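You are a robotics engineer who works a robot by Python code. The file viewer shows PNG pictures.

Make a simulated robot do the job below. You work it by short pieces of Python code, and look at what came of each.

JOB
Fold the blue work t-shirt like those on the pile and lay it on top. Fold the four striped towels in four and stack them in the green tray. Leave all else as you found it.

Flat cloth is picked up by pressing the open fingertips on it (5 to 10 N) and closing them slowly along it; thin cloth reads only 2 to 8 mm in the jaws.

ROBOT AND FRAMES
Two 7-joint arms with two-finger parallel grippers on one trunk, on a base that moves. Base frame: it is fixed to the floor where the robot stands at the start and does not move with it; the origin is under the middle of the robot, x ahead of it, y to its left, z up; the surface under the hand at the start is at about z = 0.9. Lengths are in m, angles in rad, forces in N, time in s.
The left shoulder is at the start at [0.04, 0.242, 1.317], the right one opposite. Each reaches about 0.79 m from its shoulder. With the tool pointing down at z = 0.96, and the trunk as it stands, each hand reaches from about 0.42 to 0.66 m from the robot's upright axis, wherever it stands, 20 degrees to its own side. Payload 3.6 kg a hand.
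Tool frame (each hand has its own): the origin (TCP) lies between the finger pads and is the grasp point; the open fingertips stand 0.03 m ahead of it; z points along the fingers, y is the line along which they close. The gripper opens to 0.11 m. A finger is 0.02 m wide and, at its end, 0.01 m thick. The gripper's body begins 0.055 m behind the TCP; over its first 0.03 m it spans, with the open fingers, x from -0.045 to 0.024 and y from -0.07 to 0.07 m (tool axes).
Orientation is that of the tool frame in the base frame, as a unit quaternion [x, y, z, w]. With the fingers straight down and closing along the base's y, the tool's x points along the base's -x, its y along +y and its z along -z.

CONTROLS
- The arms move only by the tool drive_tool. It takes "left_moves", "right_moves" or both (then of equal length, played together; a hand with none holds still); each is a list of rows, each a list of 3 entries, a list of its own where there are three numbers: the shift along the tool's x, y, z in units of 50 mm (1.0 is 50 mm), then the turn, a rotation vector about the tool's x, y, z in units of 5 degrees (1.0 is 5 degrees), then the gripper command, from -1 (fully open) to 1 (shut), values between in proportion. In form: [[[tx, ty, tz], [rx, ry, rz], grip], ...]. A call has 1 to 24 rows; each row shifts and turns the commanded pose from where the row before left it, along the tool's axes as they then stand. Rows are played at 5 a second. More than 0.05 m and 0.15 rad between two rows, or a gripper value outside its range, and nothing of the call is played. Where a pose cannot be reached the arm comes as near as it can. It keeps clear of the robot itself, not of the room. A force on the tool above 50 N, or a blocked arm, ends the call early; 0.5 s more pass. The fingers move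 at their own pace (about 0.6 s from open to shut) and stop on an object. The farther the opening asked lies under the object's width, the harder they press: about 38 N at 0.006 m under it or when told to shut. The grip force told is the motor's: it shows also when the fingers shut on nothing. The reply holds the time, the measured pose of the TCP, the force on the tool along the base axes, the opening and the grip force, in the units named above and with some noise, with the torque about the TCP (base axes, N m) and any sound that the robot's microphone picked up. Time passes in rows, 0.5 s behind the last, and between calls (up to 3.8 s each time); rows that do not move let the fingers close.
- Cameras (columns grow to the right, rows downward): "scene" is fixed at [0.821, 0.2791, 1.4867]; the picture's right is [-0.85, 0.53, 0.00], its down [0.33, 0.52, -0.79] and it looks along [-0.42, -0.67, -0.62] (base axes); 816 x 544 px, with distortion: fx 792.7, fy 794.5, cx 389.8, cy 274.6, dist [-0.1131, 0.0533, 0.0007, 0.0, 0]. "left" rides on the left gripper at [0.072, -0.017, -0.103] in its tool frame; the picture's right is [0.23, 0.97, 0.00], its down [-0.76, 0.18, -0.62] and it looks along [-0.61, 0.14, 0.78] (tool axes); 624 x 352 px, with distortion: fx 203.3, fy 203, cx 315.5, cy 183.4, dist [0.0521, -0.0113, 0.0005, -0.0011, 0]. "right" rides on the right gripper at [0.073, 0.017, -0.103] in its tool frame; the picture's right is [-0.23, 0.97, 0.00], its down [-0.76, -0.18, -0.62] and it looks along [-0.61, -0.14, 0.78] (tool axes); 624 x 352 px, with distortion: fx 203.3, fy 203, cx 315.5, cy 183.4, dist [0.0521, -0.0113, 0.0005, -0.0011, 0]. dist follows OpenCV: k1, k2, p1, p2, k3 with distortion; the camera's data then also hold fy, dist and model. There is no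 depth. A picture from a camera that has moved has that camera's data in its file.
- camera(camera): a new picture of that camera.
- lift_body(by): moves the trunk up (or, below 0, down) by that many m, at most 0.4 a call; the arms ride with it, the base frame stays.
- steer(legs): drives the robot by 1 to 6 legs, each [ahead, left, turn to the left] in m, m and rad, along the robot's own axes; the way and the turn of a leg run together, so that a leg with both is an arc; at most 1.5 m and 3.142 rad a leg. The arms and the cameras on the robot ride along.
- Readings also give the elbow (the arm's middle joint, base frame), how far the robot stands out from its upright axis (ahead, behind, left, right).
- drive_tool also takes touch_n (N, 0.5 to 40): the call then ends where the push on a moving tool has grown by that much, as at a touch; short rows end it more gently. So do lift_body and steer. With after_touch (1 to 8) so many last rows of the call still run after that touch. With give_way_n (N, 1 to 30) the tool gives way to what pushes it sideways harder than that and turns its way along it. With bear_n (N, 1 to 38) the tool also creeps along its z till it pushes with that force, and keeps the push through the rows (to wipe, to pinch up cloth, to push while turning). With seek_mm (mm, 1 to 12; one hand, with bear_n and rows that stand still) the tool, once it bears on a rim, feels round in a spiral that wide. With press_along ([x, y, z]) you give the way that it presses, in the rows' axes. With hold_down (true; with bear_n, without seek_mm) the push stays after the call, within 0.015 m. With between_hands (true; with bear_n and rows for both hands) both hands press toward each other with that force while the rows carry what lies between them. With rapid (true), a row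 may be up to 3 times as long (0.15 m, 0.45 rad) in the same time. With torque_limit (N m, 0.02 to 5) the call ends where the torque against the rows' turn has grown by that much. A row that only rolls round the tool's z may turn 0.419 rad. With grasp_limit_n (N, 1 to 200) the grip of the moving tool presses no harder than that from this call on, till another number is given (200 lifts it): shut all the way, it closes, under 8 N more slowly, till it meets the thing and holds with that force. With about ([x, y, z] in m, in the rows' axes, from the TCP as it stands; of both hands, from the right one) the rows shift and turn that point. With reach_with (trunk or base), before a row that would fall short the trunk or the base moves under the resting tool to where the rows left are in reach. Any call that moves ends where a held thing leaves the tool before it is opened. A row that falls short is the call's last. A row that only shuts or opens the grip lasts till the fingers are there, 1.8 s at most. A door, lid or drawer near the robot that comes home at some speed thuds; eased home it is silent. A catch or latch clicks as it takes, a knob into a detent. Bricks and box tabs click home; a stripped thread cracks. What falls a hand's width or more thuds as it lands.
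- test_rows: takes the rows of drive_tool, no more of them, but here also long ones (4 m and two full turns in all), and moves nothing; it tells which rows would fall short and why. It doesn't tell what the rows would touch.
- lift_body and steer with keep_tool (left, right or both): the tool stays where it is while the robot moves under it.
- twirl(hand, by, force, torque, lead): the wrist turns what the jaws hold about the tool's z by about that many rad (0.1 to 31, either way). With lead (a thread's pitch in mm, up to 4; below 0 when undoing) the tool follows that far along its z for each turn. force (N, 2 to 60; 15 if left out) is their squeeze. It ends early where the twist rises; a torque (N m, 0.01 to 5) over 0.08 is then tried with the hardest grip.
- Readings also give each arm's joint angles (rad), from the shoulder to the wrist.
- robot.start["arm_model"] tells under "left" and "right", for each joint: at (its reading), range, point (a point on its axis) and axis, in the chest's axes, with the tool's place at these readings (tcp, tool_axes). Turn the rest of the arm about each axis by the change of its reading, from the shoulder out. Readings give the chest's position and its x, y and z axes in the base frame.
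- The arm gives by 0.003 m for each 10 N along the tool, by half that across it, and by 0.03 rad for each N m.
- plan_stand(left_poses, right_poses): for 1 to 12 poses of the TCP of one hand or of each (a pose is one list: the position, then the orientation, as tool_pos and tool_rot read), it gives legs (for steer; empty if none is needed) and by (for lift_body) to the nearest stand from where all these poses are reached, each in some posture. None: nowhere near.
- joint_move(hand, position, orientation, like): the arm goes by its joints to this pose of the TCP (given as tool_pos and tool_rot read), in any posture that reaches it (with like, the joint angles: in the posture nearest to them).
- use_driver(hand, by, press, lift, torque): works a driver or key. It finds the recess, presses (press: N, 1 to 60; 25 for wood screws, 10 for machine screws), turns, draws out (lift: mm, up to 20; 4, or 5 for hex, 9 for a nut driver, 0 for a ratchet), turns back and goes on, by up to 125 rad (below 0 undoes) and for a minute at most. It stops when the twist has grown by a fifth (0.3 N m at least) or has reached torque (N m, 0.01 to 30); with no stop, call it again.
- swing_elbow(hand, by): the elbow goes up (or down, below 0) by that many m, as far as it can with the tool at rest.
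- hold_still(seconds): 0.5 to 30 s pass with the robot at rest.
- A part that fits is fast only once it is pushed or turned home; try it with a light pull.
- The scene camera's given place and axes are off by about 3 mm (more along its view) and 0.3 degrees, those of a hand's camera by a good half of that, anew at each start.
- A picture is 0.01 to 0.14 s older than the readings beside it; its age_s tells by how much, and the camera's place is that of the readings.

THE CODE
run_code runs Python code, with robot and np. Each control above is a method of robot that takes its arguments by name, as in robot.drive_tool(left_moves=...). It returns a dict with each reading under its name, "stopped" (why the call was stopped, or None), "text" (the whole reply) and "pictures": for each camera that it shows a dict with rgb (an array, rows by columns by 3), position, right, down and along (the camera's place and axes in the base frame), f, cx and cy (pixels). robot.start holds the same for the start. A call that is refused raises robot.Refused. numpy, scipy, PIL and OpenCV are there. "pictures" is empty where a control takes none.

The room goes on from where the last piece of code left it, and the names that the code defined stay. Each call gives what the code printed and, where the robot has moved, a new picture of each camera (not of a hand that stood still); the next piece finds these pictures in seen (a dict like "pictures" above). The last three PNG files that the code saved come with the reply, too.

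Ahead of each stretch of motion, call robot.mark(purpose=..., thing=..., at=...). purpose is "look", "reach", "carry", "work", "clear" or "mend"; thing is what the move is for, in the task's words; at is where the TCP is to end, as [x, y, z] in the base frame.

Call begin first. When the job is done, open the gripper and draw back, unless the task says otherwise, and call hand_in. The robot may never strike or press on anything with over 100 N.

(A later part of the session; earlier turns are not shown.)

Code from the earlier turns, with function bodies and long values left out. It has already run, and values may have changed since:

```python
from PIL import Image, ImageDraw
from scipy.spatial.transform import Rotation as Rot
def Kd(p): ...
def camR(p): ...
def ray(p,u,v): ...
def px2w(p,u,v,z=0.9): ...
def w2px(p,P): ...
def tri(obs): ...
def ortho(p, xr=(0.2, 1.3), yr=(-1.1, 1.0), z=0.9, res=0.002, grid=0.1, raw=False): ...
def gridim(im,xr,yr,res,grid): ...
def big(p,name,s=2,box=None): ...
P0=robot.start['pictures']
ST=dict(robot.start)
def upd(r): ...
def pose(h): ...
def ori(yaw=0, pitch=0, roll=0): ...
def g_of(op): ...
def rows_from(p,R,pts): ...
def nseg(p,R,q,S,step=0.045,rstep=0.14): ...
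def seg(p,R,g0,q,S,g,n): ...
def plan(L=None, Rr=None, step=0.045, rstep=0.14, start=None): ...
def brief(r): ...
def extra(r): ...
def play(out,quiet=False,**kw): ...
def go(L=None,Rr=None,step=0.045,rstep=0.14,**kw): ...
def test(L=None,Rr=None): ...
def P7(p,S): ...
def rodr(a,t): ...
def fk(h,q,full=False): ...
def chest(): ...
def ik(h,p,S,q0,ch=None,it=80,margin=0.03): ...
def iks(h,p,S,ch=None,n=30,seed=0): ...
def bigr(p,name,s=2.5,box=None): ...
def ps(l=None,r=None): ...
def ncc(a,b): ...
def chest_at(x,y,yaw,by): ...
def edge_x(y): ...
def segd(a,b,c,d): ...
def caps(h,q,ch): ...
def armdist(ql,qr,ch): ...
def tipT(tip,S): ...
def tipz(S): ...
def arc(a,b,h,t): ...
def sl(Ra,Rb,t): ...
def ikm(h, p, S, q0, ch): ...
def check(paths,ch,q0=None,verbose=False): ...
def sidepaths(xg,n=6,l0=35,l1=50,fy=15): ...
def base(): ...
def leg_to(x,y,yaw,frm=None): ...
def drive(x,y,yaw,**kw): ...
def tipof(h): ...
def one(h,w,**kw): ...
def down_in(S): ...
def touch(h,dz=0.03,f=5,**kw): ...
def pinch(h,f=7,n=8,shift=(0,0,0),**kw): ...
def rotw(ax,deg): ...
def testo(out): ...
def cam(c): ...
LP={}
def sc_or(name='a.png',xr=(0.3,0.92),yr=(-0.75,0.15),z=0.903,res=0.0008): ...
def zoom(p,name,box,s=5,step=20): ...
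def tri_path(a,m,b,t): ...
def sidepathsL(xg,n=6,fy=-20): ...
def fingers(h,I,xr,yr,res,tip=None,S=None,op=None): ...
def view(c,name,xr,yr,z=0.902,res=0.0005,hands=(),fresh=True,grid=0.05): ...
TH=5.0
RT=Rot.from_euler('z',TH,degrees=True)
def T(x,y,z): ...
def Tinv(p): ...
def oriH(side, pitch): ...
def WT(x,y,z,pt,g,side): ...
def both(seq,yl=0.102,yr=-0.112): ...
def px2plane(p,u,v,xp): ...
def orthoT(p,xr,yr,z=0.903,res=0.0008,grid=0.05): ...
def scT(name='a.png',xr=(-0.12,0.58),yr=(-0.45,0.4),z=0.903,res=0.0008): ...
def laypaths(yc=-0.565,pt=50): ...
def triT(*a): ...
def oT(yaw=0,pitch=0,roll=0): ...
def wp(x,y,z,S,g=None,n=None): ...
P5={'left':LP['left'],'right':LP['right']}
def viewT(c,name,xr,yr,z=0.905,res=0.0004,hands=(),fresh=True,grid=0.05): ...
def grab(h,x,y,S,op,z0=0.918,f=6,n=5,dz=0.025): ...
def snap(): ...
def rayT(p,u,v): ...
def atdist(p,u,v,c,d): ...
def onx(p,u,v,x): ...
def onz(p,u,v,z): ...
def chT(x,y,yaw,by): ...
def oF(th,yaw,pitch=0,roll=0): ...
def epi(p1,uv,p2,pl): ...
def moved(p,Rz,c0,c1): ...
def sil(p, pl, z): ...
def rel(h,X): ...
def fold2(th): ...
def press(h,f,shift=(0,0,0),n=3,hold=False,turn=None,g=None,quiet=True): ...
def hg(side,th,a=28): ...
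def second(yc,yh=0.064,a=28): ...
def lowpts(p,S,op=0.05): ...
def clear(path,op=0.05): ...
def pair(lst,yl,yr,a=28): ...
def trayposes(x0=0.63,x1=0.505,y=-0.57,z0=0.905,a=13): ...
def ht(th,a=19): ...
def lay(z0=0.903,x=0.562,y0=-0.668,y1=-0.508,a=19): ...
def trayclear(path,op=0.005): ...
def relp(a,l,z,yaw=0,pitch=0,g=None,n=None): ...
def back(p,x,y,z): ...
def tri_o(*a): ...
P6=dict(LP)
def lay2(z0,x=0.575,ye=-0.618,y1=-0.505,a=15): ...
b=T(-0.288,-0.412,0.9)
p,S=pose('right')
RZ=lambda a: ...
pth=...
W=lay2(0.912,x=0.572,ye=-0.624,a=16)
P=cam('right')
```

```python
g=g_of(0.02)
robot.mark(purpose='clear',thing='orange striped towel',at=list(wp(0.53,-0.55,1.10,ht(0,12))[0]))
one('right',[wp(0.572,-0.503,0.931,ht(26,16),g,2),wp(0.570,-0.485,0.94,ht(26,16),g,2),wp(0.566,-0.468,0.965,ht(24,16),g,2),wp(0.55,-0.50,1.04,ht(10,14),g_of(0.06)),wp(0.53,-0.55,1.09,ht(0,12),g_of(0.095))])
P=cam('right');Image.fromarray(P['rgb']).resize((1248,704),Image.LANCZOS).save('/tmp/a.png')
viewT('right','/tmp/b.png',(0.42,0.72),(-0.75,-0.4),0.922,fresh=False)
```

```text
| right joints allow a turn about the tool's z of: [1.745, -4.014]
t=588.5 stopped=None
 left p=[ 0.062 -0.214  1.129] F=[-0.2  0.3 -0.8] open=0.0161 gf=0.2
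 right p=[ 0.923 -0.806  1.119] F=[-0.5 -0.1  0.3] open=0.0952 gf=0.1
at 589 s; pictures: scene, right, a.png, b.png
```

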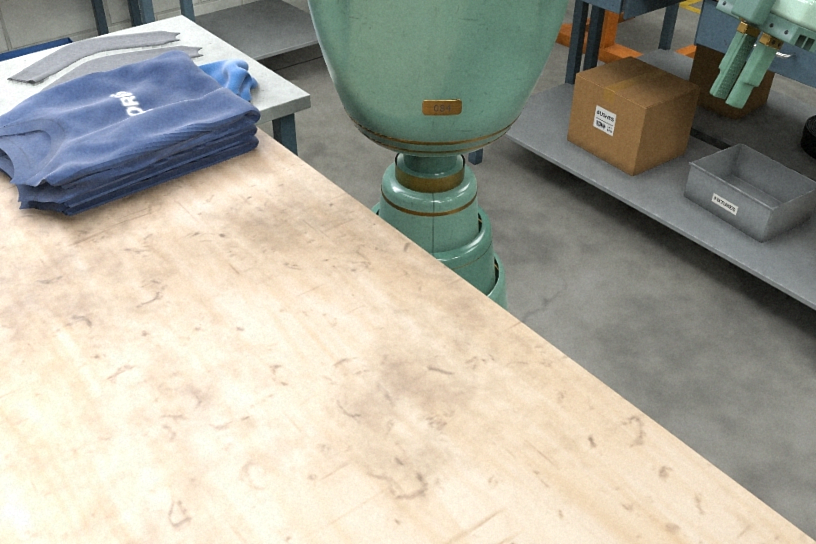

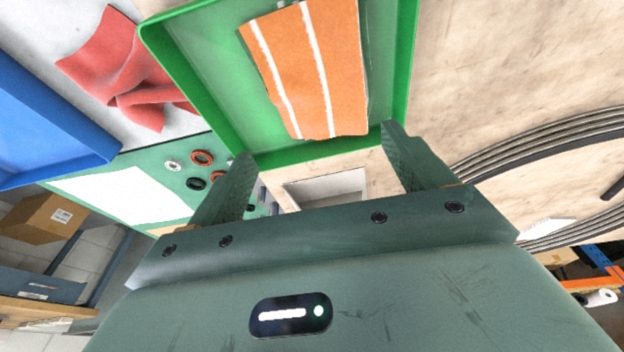

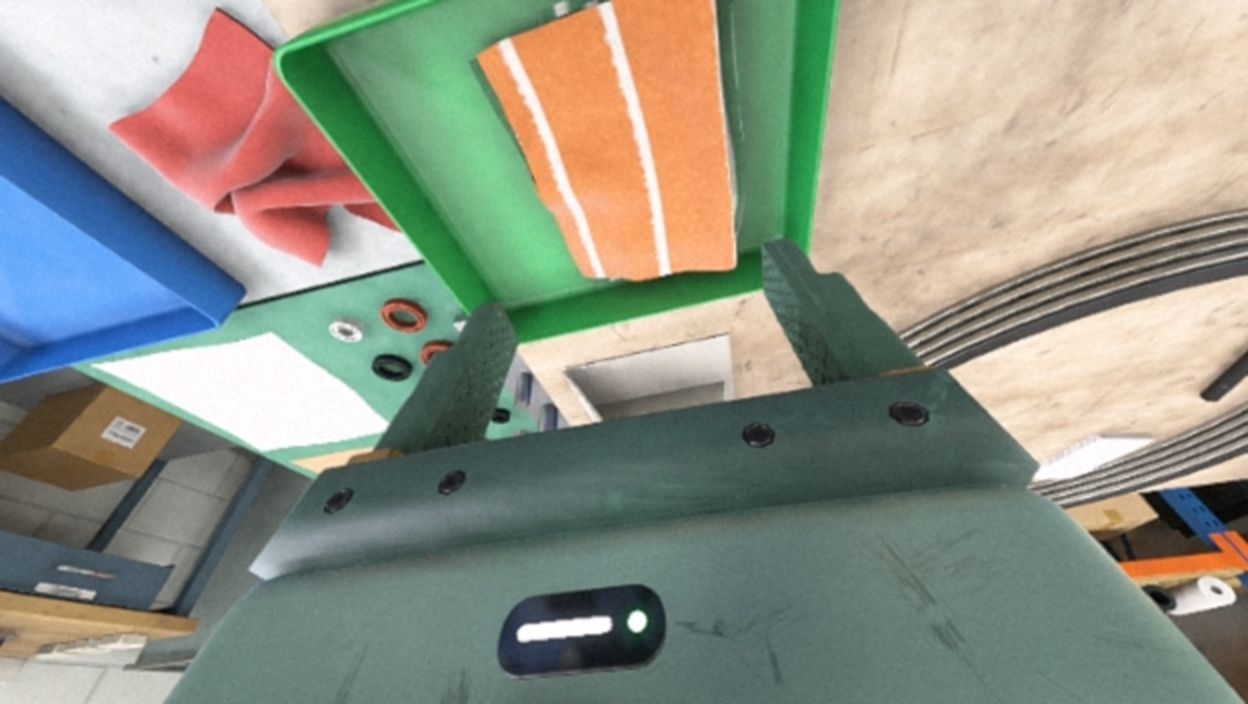

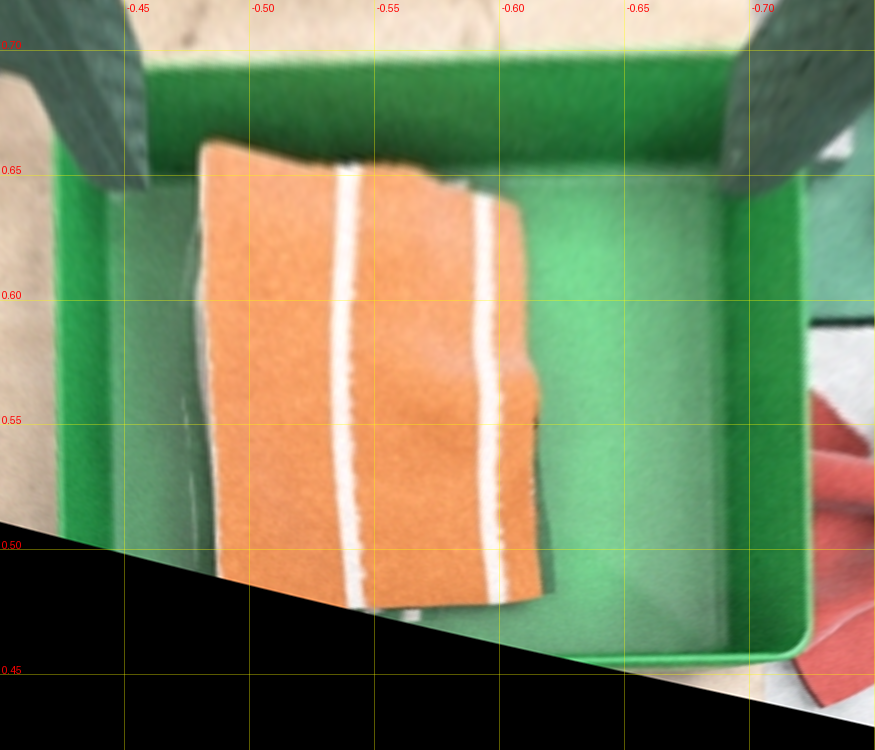

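```python
TRAY2=P
for n in range(7):
    D=globals().get('P%d'%n)
    if isinstance(D,dict) and 'rgb' not in D:
        for c,p in D.items():
            if c!='scene': print(n,c,Tinv(p['position']).round(3),RT.inv().apply(p['along']).round(2))
ims=[]
for n,c in ((0,'left'),(0,'right'),(1,'left'),(1,'right')):
    D=globals().get('P%d'%n)
    if c in D: ims.append(orthoT(D[c],(-0.02,0.7),(0.45,0.9),0.915,0.001))
W_=sum(i.width for i in ims);I=Image.new('RGB',(W_,ims[0].height));x=0
for i in ims: I.paste(i,(x,0));x+=i.width
I.save('/tmp/a.png')
```

```text
0 right [ 0.001 -0.048  1.169] [ 0.58 -0.2  -0.79]
0 left [-0.057  0.269  1.183] [ 0.62  0.08 -0.78]
1 right [ 0.036 -0.022  1.313] [ 0.86 -0.22 -0.46]
1 left [0.061 0.486 1.342] [ 0.82  0.21 -0.53]
2 right [ 0.036 -0.021  1.103] [ 0.86 -0.22 -0.46]
2 left [0.061 0.486 1.133] [ 0.82  0.21 -0.53]
3 right [ 0.248 -0.367  1.102] [ 0.83  0.32 -0.46]
3 left [-0.026  0.06   1.133] [ 0.54  0.65 -0.53]
4 right [ 0.097 -0.669  1.361] [ 0.78  0.49 -0.39]
4 left [ 0.154 -0.329  1.362] [ 0.59 -0.71 -0.39]
5 left [0.058 0.583 1.263] [ 0.61  0.14 -0.78]
5 right [0.114 0.379 1.24 ] [ 0.8 -0.  -0.6]
6 left [0.097 0.621 1.374] [ 0.25 -0.84 -0.48]
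6 right [0.102 0.194 1.359] [ 0.22  0.77 -0.59]
at 589 s; pictures: a.png
```

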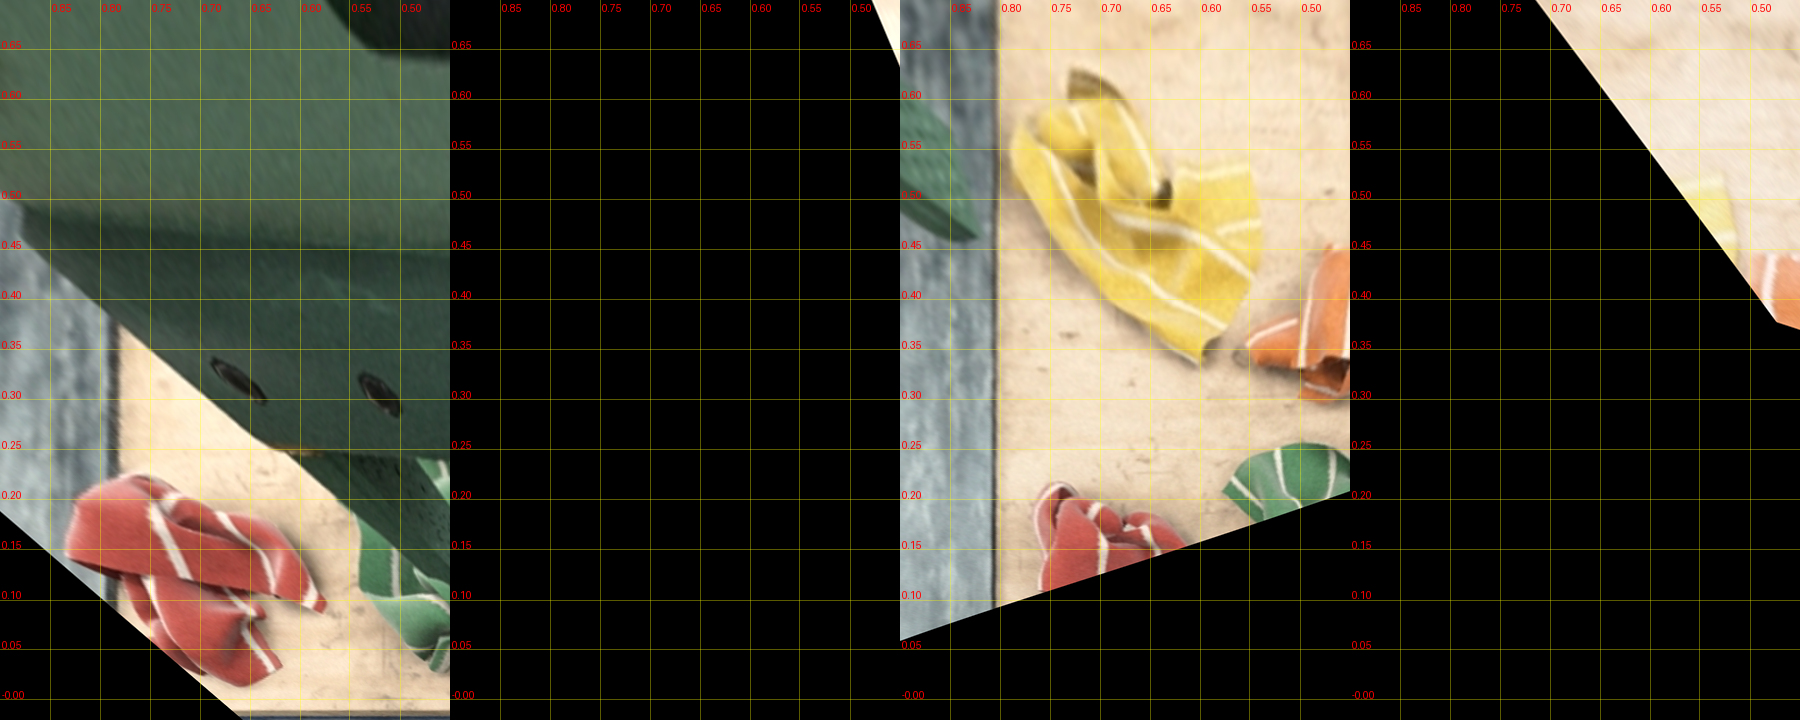

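```python
def relh(side,a,l,z,th,aa,g=None,n=None):
    b=base();Rb=Rot.from_euler('z',b[2]);S=Rb*RT.inv()*hg(side,th,aa)
    tip=np.r_[b[:2],0]+Rb.apply([a,l,z]);w=(tipT(tip,S),S,g);return w+(n,) if n else w
g=g_of(0.036)
Rr=[wp(0.36,-0.38,1.11,RZ(-45)*hg(-1,5,12),g_of(0.07)),wp(0.20,-0.22,1.10,RZ(8)*hg(-1,15,11),g_of(0.05)),relh(-1,0.43,-0.115,1.06,30,10,g)]
L=[relh(1,0.44,0.24,1.09,8,16,g),relh(1,0.435,0.18,1.075,20,13,g),relh(1,0.43,0.115,1.06,30,10,g)]
test(L,Rr)
robot.mark(purpose='reach',thing='red striped towel',at=list(T(0.095,0.6,0.93)))
go(L,Rr,grasp_limit_n=200)
b=T(-0.40,0.675,0.9);print(leg_to(b[0],b[1],TH))
r=drive(b[0],b[1],TH)
print(Tinv(np.r_[base()[:2],0]),Tinv(tipof('right')),Tinv(tipof('left')))
snap();R0_=dict(LP)
viewT('left','/tmp/a.png',(-0.02,0.28),(0.52,0.86),0.92,0.0004,fresh=False)
viewT('right','/tmp/b.png',(-0.02,0.28),(0.52,0.86),0.92,0.0004,fresh=False)
```

```text
every row is in reach
  | left joints allow a turn about the tool's z of: [3.491, -2.443] | right joints allow a turn about the tool's z of: [2.443, -3.491]
t=593.6 stopped=None
 left p=[ 0.2   -0.323  1.086] F=[-0.5  0.  -0.6] open=0.0363 gf=0.2
 right p=[ 0.409 -0.442  1.088] F=[-0.1  0.1  0.4] open=0.0356 gf=0.2
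[0.42694117344521304, 1.0570898720021704, -0.9737335374002835]
t=599.8 stopped=None
 left p=[0.266 0.521 1.086] F=[-0.3  0.3 -0.7] open=0.0363 gf=0.0
 right p=[0.292 0.282 1.088] F=[0.  0.2 0.3] open=0.0356 gf=0.0
  | cut short: leg 1
 base [-0.136  0.352] 6.9
[-0.429  0.698  0.   ] [0.005 0.596 1.062] [0.    0.825 1.06 ]
at 600 s; pictures: scene, right, left, a.png, b.png
```

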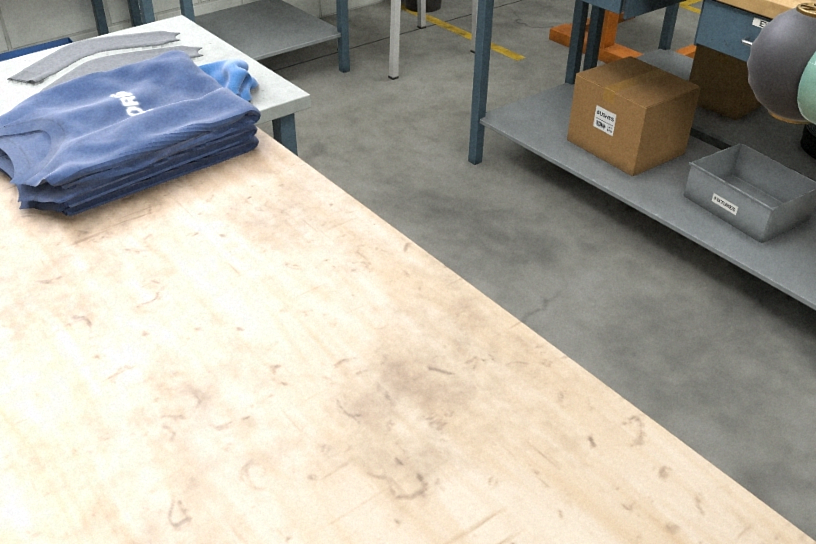

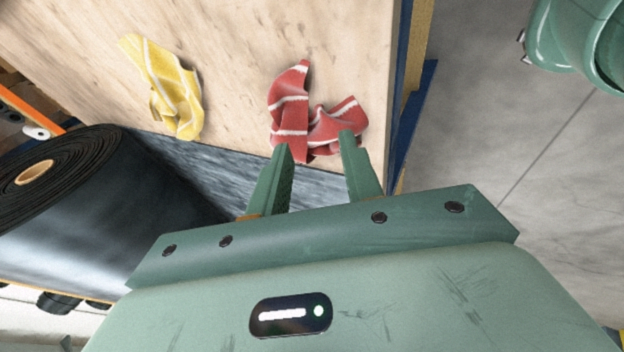

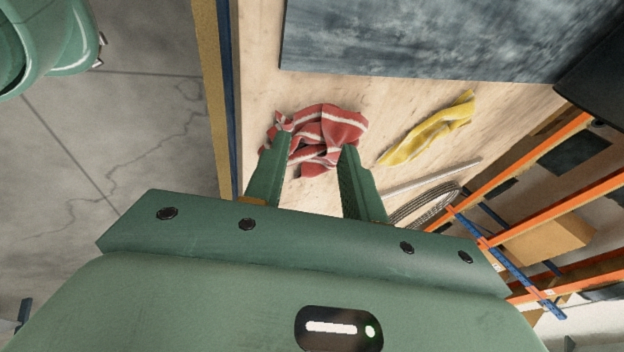

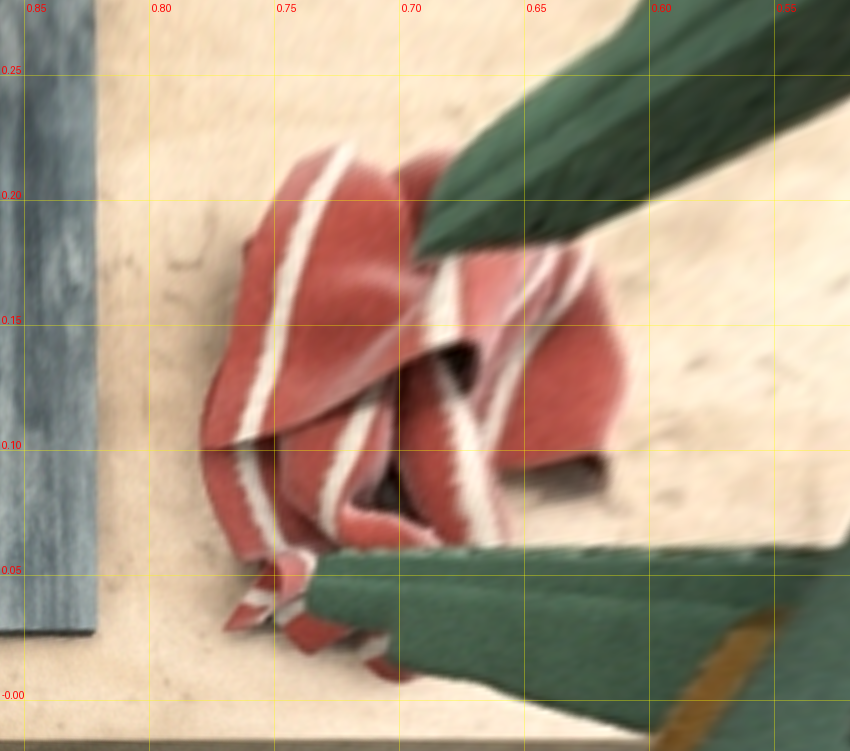

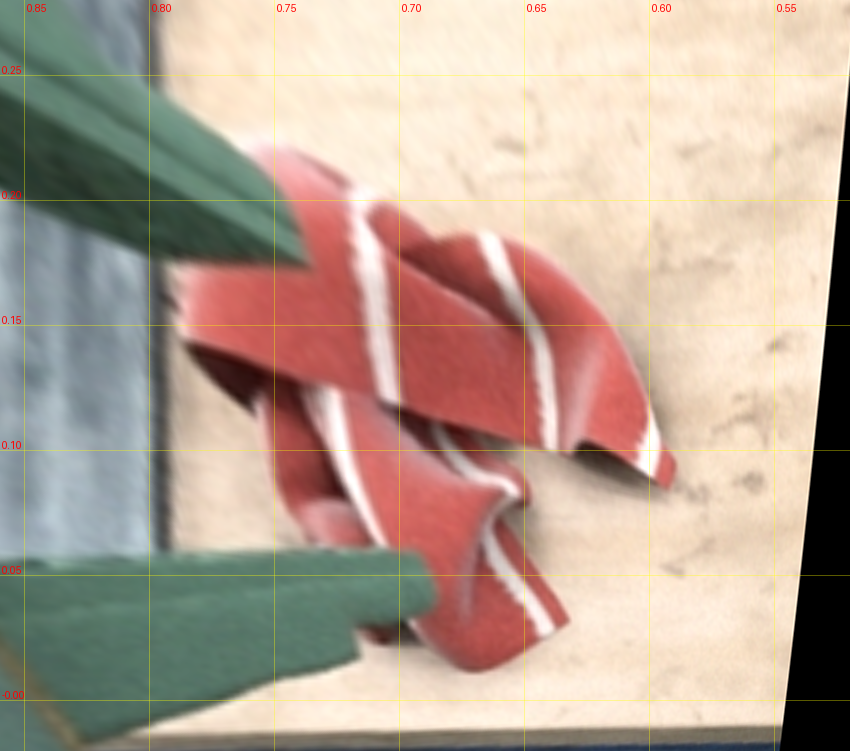

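```python
print(r['text'])
zoom(R0_['left'],'/tmp/a.png',(240,85,390,195),7,10)
zoom(R0_['right'],'/tmp/b.png',(250,45,390,180),7,10)
```

```text
clock: 599.8
left_tool_pos: [0.2662, 0.5207, 1.0856]
left_tool_rot: [0.656, 0.704, 0.137, 0.235]
left_wrist_force: [-0.3, 0.3, -0.7]
left_moment: [-0.02, -0.11, -0.03]
left_opening: 0.0363
left_grip_force: 0.0
left_joint angles: [1.7, 0.787, -1.531, 2.382, 1.62, -1.721, 0.536]
left_elbow: [0.113, 0.8262, 1.239]
right_tool_pos: [0.2916, 0.2816, 1.0879]
right_tool_rot: [0.734, -0.623, 0.106, -0.25]
right_wrist_force: [0.0, 0.2, 0.3]
right_moment: [-0.04, 0.0, -0.02]
right_opening: 0.0356
right_grip_force: 0.0
right_joint angles: [1.691, 0.789, -1.511, 2.389, 1.634, -1.73, 0.539]
right_elbow: [0.216, -0.0518, 1.2369]
trunk travel left (down, up): [-0.348, 0.415]
robot x, y, heading: [-0.1355, 0.3525, 0.12]
stands out: [0.46, 0.31, 0.51, 0.51]
chest position: [-0.0936, 0.3574, 1.2345]
chest axes: [[0.9873, 0.1158, -0.1086], [-0.1165, 0.9932, -0.0002], [0.1078, 0.0129, 0.9941]]
cut short: leg 1
at 600 s; pictures: a.png, b.png
```

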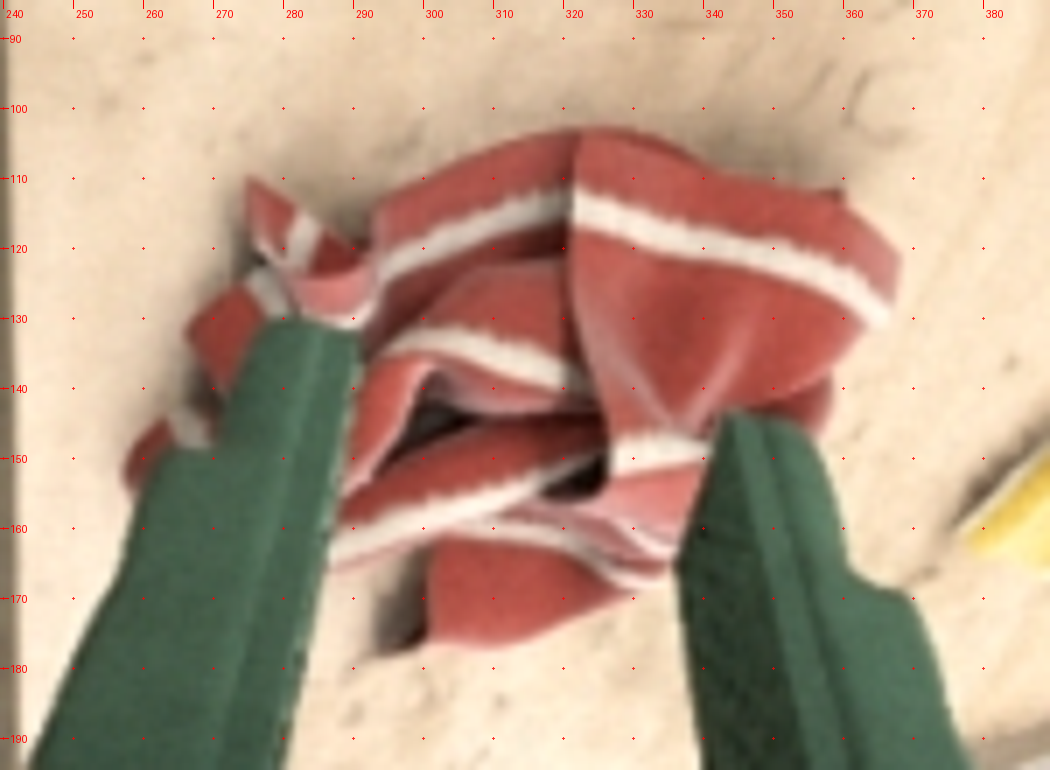

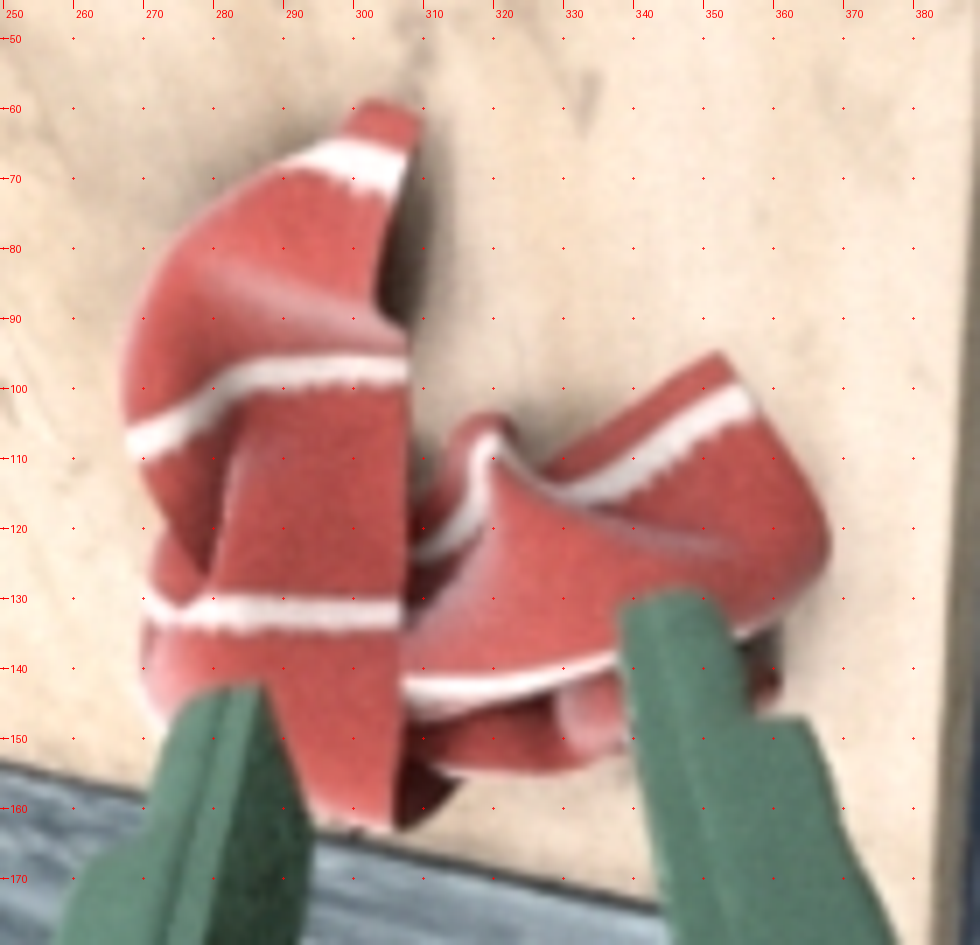

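```python
for nm,p in (('P5l',P5['left']),('P6l',P6['left']),('P0l',P0['left']),('P5r',P5['right']),('P6r',P6['right'])):
    uv=[w2px(p,T(x,y,0.915))[0] for x,y in((0.0,0.58),(0.0,0.8),(0.23,0.58),(0.23,0.8))]
    print(nm,np.round(uv))
p=P5['left'];uv=np.array([w2px(p,T(x,y,0.915))[0] for x,y in((0.0,0.58),(0.0,0.8),(0.23,0.58),(0.23,0.8))])
zoom(p,'/tmp/a.png',(int(uv[:,0].min())-10,max(0,int(uv[:,1].min())-10),int(uv[:,0].max())+10,int(uv[:,1].max())+10),6,10)
p=P0['left'];uv=np.array([w2px(p,T(x,y,0.915))[0] for x,y in((0.0,0.58),(0.0,0.8),(0.23,0.58),(0.23,0.8))])
zoom(p,'/tmp/b.png',(int(uv[:,0].min())-10,max(0,int(uv[:,1].min())-10),int(uv[:,0].max())+10,int(uv[:,1].max())+10),6,10)
```

```text
P5l [[325. -53.]
 [495.   6.]
 [293. 136.]
 [402. 159.]]
P6l [[   164.   -164.]
 [-10000. -10000.]
 [   359.    -96.]
 [-10000. -10000.]]
P0l [[552. 113.]
 [697. 134.]
 [452. 228.]
 [557. 239.]]
P5r [[-10000. -10000.]
 [-10000. -10000.]
 [   452.     35.]
 [   618.     20.]]
P6r [[399. 132.]
 [393. 182.]
 [314. 143.]
 [328. 187.]]
at 600 s; pictures: a.png, b.png
```

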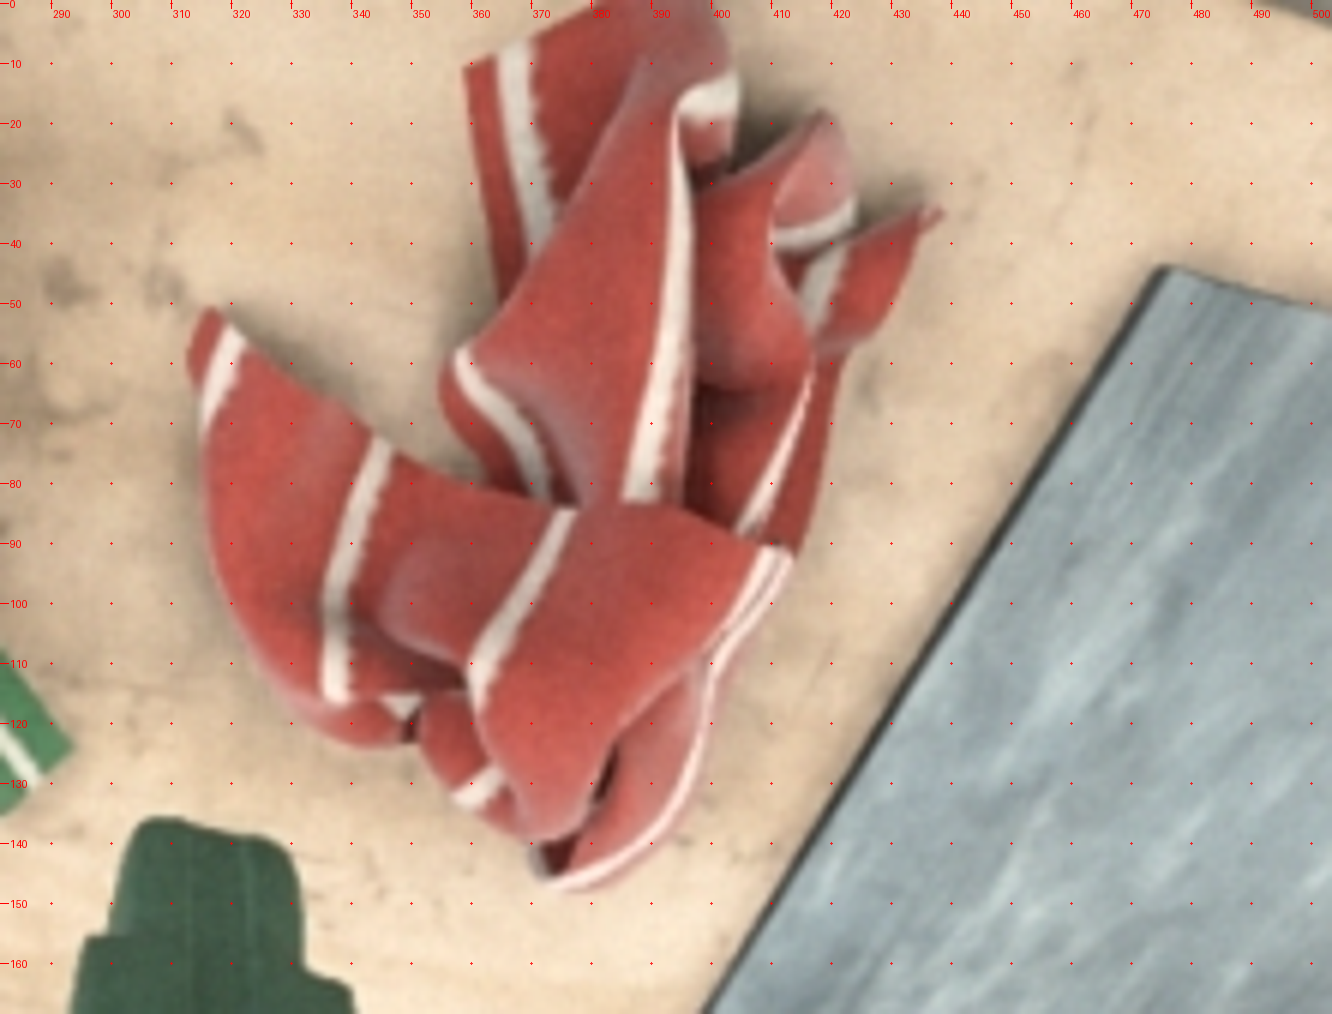

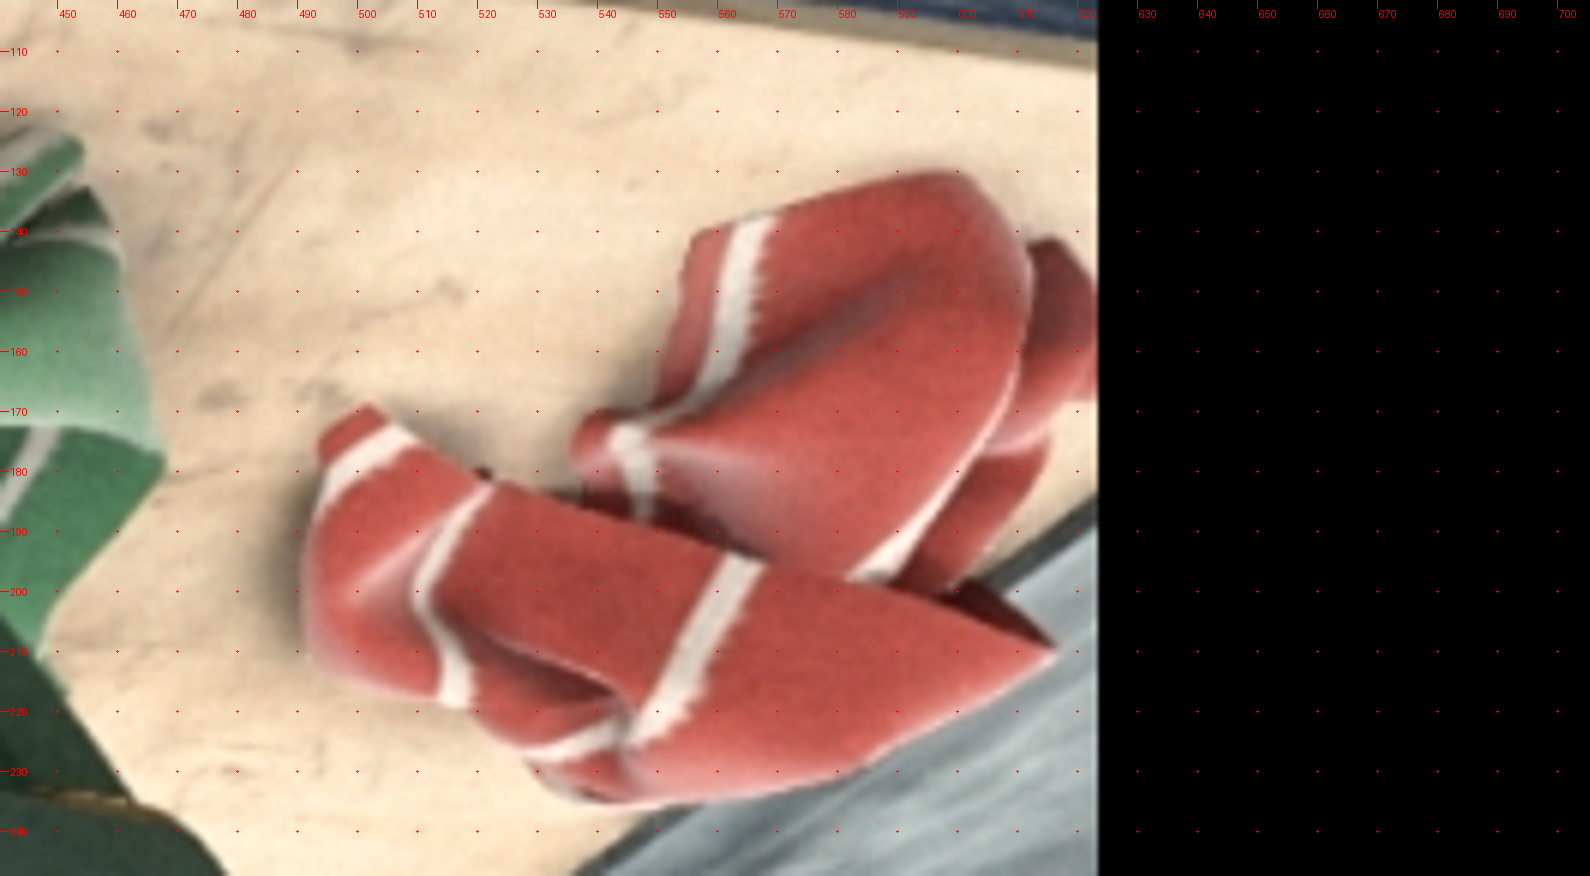

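```python
l,rr,p5,p0=R0_['left'],R0_['right'],P5['left'],P0['left']
print('C');C=triT((rr,352.3,94.5),(p5,358.5,11),(p0,556,141))
print('C stripe at edge');triT((rr,356.3,101.5),(p5,367,7),(p0,567,137.5))
print('C bump stripe');triT((rr,319.5,107.5),(p5,358.5,59),(p0,543.5,174))
print('A');A=triT((rr,309.5,61),(p5,317,50.5),(p0,502,168.5))
print('A stripe');triT((rr,306.5,69),(p5,321,55),(p0,508,173.5))
print('E1 s2');triT((rr,307.5,97.5),(p5,345,73.5),(p0,521.5,182.5))
print('E1 s3');triT((rr,306.5,132.5),(p5,375.5,84.5),(p0,565,194.5),(l,326.5,149.5))
print('E1 s4');triT((p5,409,90.5),(l,321.5,113.5))
print('D');D=triT((p5,438.5,35),(l,275,109.5))
print('D stripe a');triT((p5,420,41),(l,281,121))
print('D stripe b');triT((p5,417,55),(l,283.5,115))
print('E2 s4');triT((p5,423.5,34.5),(l,276,123.5))
print('E2 s2');triT((p5,404,15.5),(l,263,143))
print('E2 mid');triT((p5,418.5,18),(l,266,131.5))
for c,p,u,v in(('rr',rr,352.3,94.5),('p5',p5,358.5,11),('p0',p0,556,141),('l',l,275,109.5),('p5',p5,438.5,35)):
    print(c,onz(p,u,v,0.902).round(4),onz(p,u,v,0.915).round(4))
```

```text
C
[0.04  0.639 0.9  ] [2.7 1.6 1.4]
C stripe at edge
[0.034 0.649 0.901] [2.6 1.7 1.3]
C bump stripe
[0.09  0.657 0.909] [2.5 1.3 1.8]
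A
[0.094 0.596 0.902] [3.3 1.5 1.4]
A stripe
[0.098 0.602 0.91 ] [3.  1.5 1.2]
E1 s2
[0.114 0.646 0.903] [3.2 1.7 2.1]
E1 s3
[0.117 0.695 0.929] [2.7 5.1 2.5 7. ]
E1 s4
[0.114 0.753 0.905] [0.7 0.7]
D
[0.039 0.757 0.897] [0.8 0.6]
D stripe a
[0.051 0.737 0.896] [0.3 0.2]
D stripe b
[0.063 0.743 0.888] [4.2 3.4]
E2 s4
[0.042 0.735 0.9  ] [1.2 0.9]
E2 s2
[0.028 0.698 0.897] [3.6 2.3]
E2 mid
[0.028 0.72  0.897] [0.9 0.6]
rr [0.039 0.642 0.902] [0.034 0.635 0.915]
p5 [0.04  0.637 0.902] [0.041 0.635 0.915]
p0 [0.039 0.635 0.902] [0.035 0.618 0.915]
l [0.036 0.76  0.902] [0.03  0.768 0.915]
p5 [0.04  0.756 0.902] [0.041 0.75  0.915]
at 600 s; pictures: none, as the robot has not moved
```

```python
print('E1 s3 now');triT((rr,306.5,132.5),(l,326.5,149.5))
print('E1 s3 old');triT((p5,375.5,84.5),(p0,565,194.5))
print('E1 s2 now');triT((rr,307.5,97.5),(l,301,159))
print('sheet corner');print(onz(p5,475.5,43.5,0.905).round(4),onz(l,280,69,0.905).round(4))
viewT('left','/tmp/a.png',(-0.05,0.65),(0.5,0.9),0.901,0.0008,fresh=False)
viewT('right','/tmp/b.png',(-0.05,0.65),(0.5,0.9),0.901,0.0008,fresh=False)
orthoT(p5,(-0.05,0.65),(0.5,0.9),0.901,0.0008).save('/tmp/c.png')
I=Image.new('RGB',(1500,875))
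for i,n in enumerate('abc'): I.paste(Image.open('/tmp/%s.png'%n),(500*i,0))
I.save('/tmp/a.png')
import os
os.remove('/tmp/b.png');os.remove('/tmp/c.png')
```

```text
E1 s3 now
[0.121 0.7   0.931] [4.4 4.2]
E1 s3 old
[0.112 0.688 0.931] [0.8 0.9]
E1 s2 now
[0.107 0.649 0.903] [3.  2.3]
sheet corner
[0.038 0.811 0.905] [0.035 0.816 0.905]
at 600 s; pictures: a.png
```

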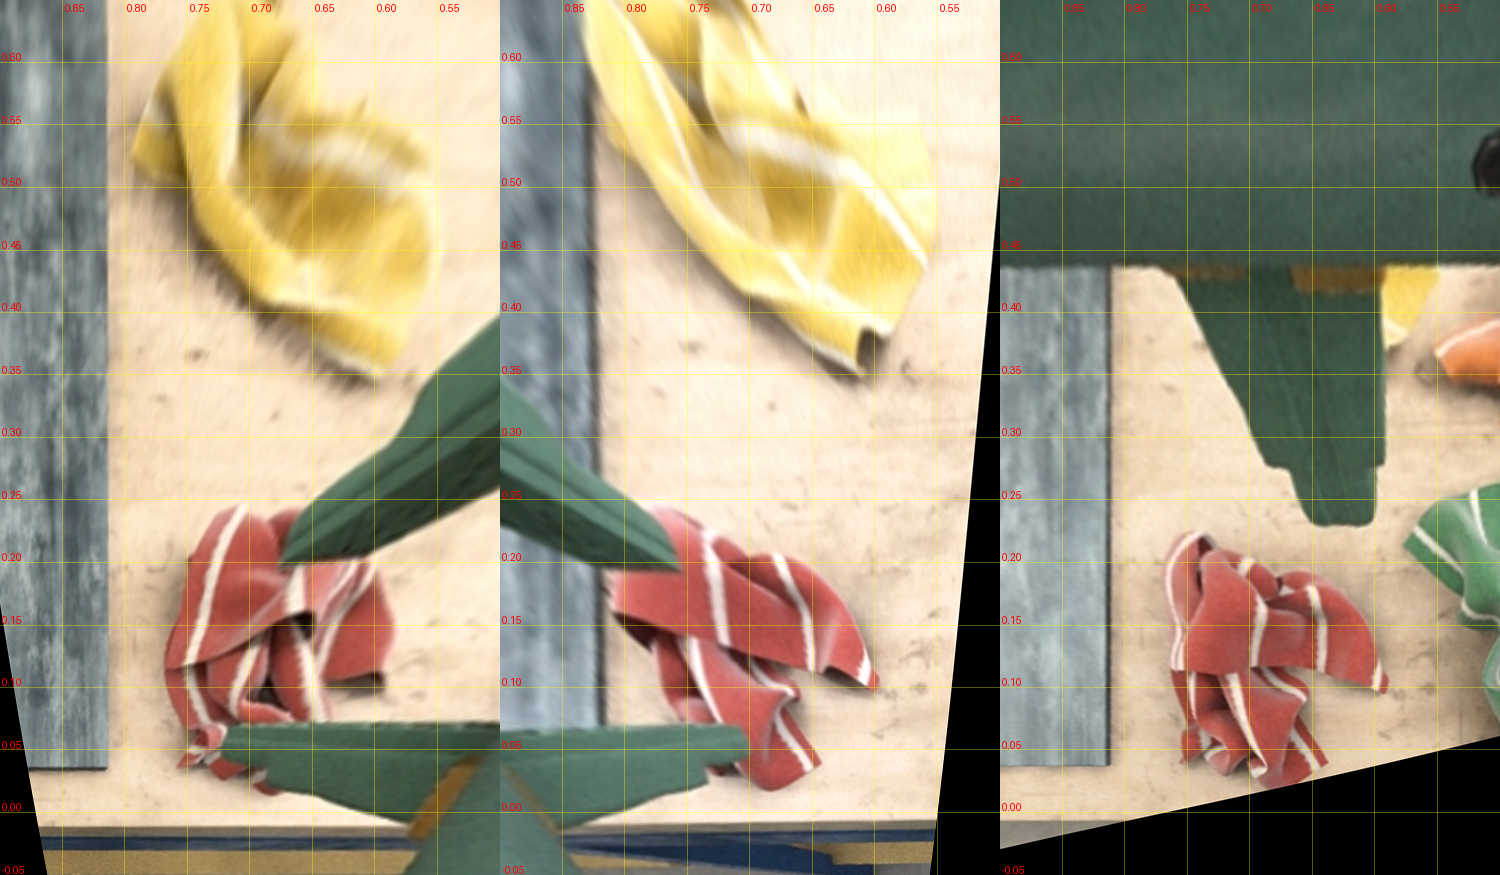

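```python
u=np.array([np.cos(np.radians(27)),np.sin(np.radians(27))]);v=np.array([-u[1],u[0]])
c=np.array([0.039,0.641])+0.021*u+0.014*v;print(c)
SC=oT(117,0)
Rr=[wp(c[0]-0.01,c[1]-0.015,0.99,RZ(20)*hg(-1,8,3),g_of(0.034)),wp(c[0],c[1],0.935,SC,g_of(0.034))]
L=[wp(0.01,0.835,1.03,hg(1,18,12)),wp(0.025,0.84,1.0,hg(1,8,12))]
qn={h:ST[h+'_joint angles'] for h in('left','right')}
print(check(plan(L,Rr),chT(-0.429,0.698,1.9,-0.085),qn));test(L,Rr)
robot.mark(purpose='reach',thing='red striped towel',at=list(tipT(T(c[0],c[1],0.902),SC)))
go(L,Rr)
viewT('right','/tmp/a.png',(-0.02,0.14),(0.58,0.76),0.903,0.0002,hands=('right',),grid=0.02)
viewT('left','/tmp/b.png',(-0.02,0.18),(0.6,0.82),0.905,0.00025,hands=('right',),grid=0.02)
```

```text
[0.051 0.663]
({'left': 0.0001, 'right': 0.0001}, 0.109, 1.106, 0.17)
every row is in reach
  | left joints allow a turn about the tool's z of: [3.316, -2.967] | right joints allow a turn about the tool's z of: [3.84, -2.967]
t=602.2 stopped=None
 left p=[0.3   0.54  1.029] F=[ 0.   0.4 -0.5] open=0.0363 gf=0.1
 right p=[0.347 0.36  0.965] F=[-0.4  0.5  0.4] open=0.0356 gf=0.1
at 602 s; pictures: scene, right, left, a.png, b.png
```

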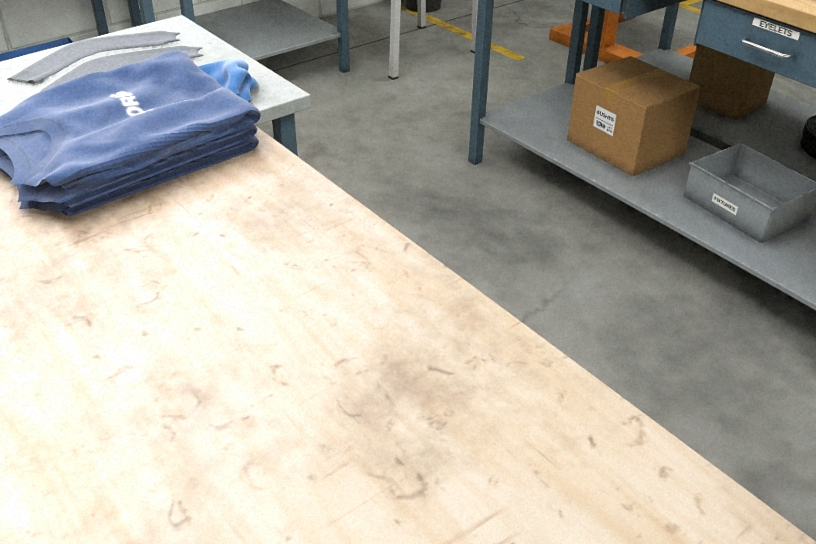

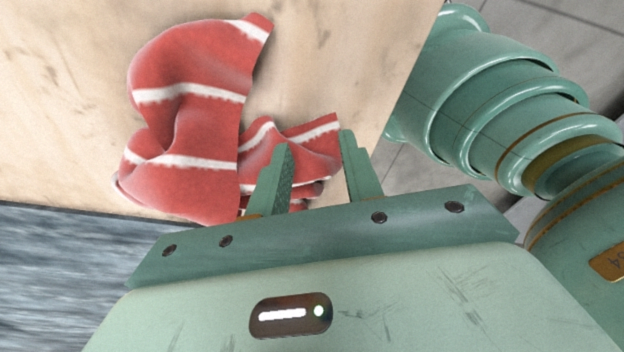

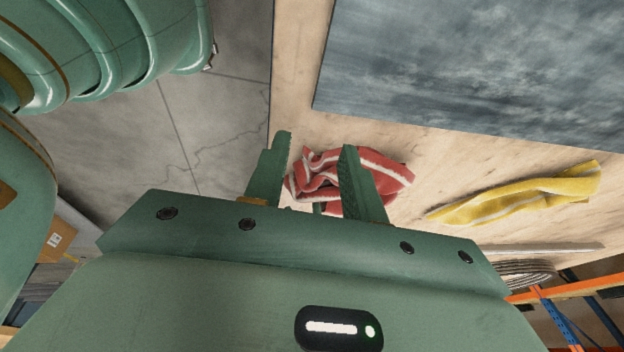

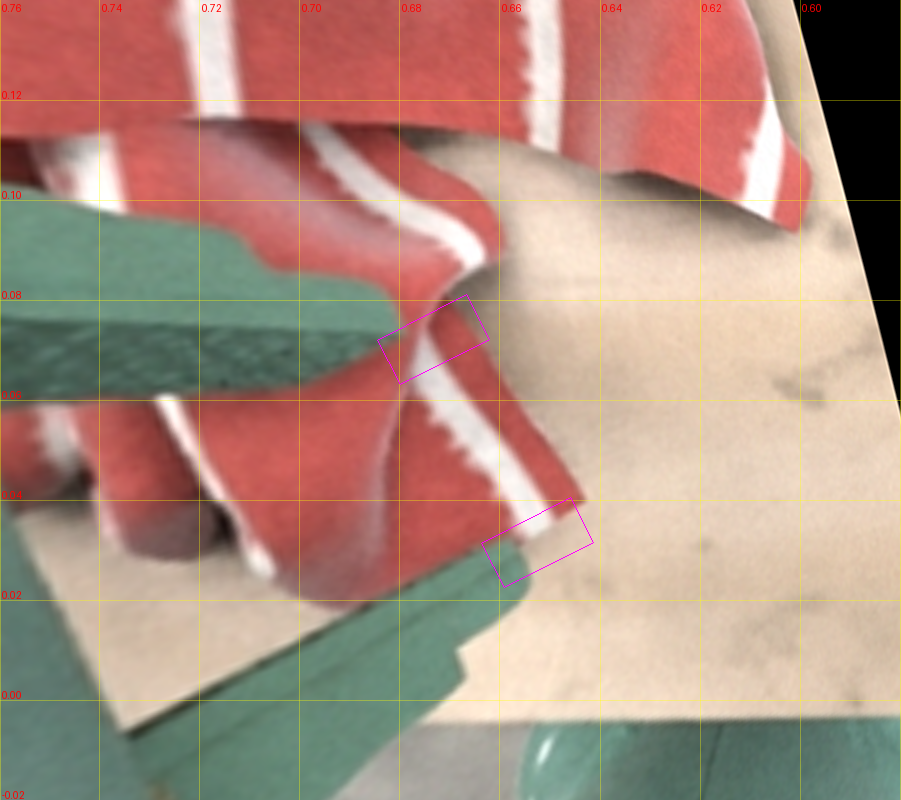

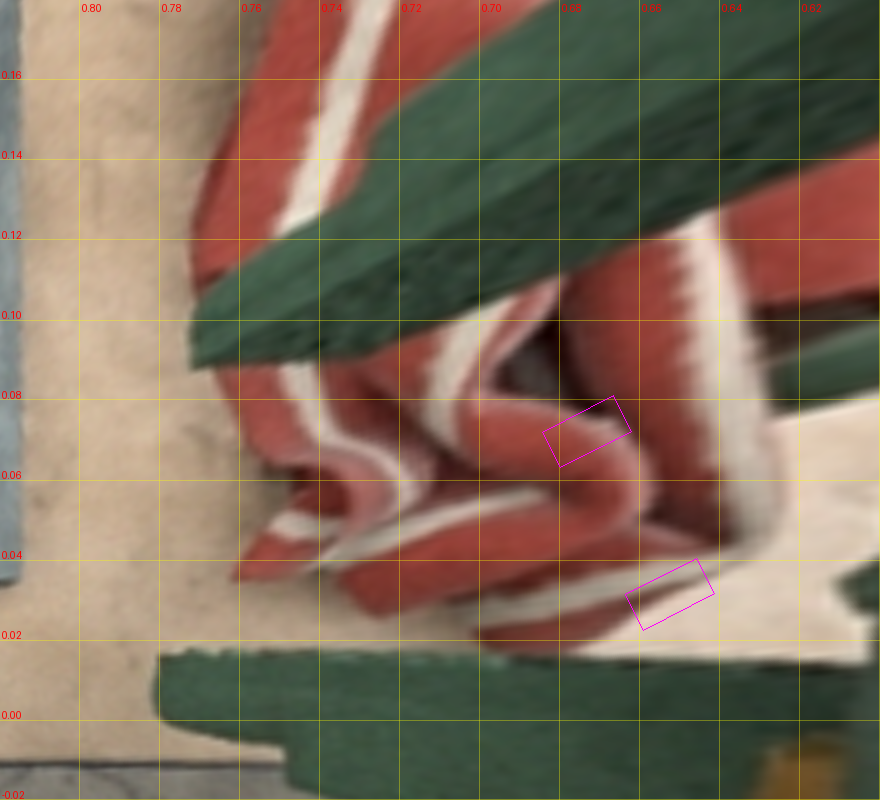

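```python
def tipc(side,cx,cy,yaw,th,op,z=0.903,a=0,g=None,n=None):
    # pose with the outer edge of the near (lower) finger at (cx,cy,z); yaw = stripe direction from x'
    S=RZ(yaw)*hg(side,th,a);ax=S.apply([0,1,0]);f=RT.apply(RZ(yaw).apply([1,0,0]))
    if ax@f<0: ax=-ax
    tip=T(cx,cy,z)+(op/2+0.01)*ax
    w=(tipT(tip,S),S,g);return w+(n,) if n else w
yawC=29
u=np.array([np.cos(np.radians(yawC)),np.sin(np.radians(yawC))]);v=np.array([-u[1],u[0]])
cC=np.array([0.040,0.6425])+0.004*u+0.011*v;print(cC)
g=g_of(0.04)
one('right',[tipc(-1,cC[0],cC[1],yawC,18,0.04,0.912,g=g,n=3)])
touch('right',0.016,2.5)
print(Tinv(tipof('right')))
P=cam('right');zoom(P,'/tmp/a.png',(230,60,410,200),5,10)
```

```text
[0.038 0.654]
  | right joints allow a turn about the tool's z of: [3.142, -2.793]
t=603.8 stopped=None
 left p=[0.299 0.54  1.029] F=[ 0.   0.4 -0.5] open=0.0363 gf=0.1
 right p=[0.349 0.361 0.95 ] F=[-0.2  0.5  0.7] open=0.0398 gf=0.1
  | right joints allow a turn about the tool's z of: [3.142, -2.793] | stopped in row 3 (right hand): the force on the tool changed by as much as was asked; the commanded pose now lies on the row's line, as far along as the tool got
t=605.1 stopped=stopped in row 3 (right hand): the force on the tool changed by as much as was asked; the commanded pose now lies on the row's line, as far along as the tool got
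 left p=[0.299 0.54  1.029] F=[ 0.   0.3 -0.6] open=0.0363 gf=0.0
 right p=[0.349 0.36  0.94 ] F=[0.1 0.5 1.8] open=0.0398 gf=0.1
[0.062 0.668 0.911]
at 605 s; pictures: scene, right, a.png
```

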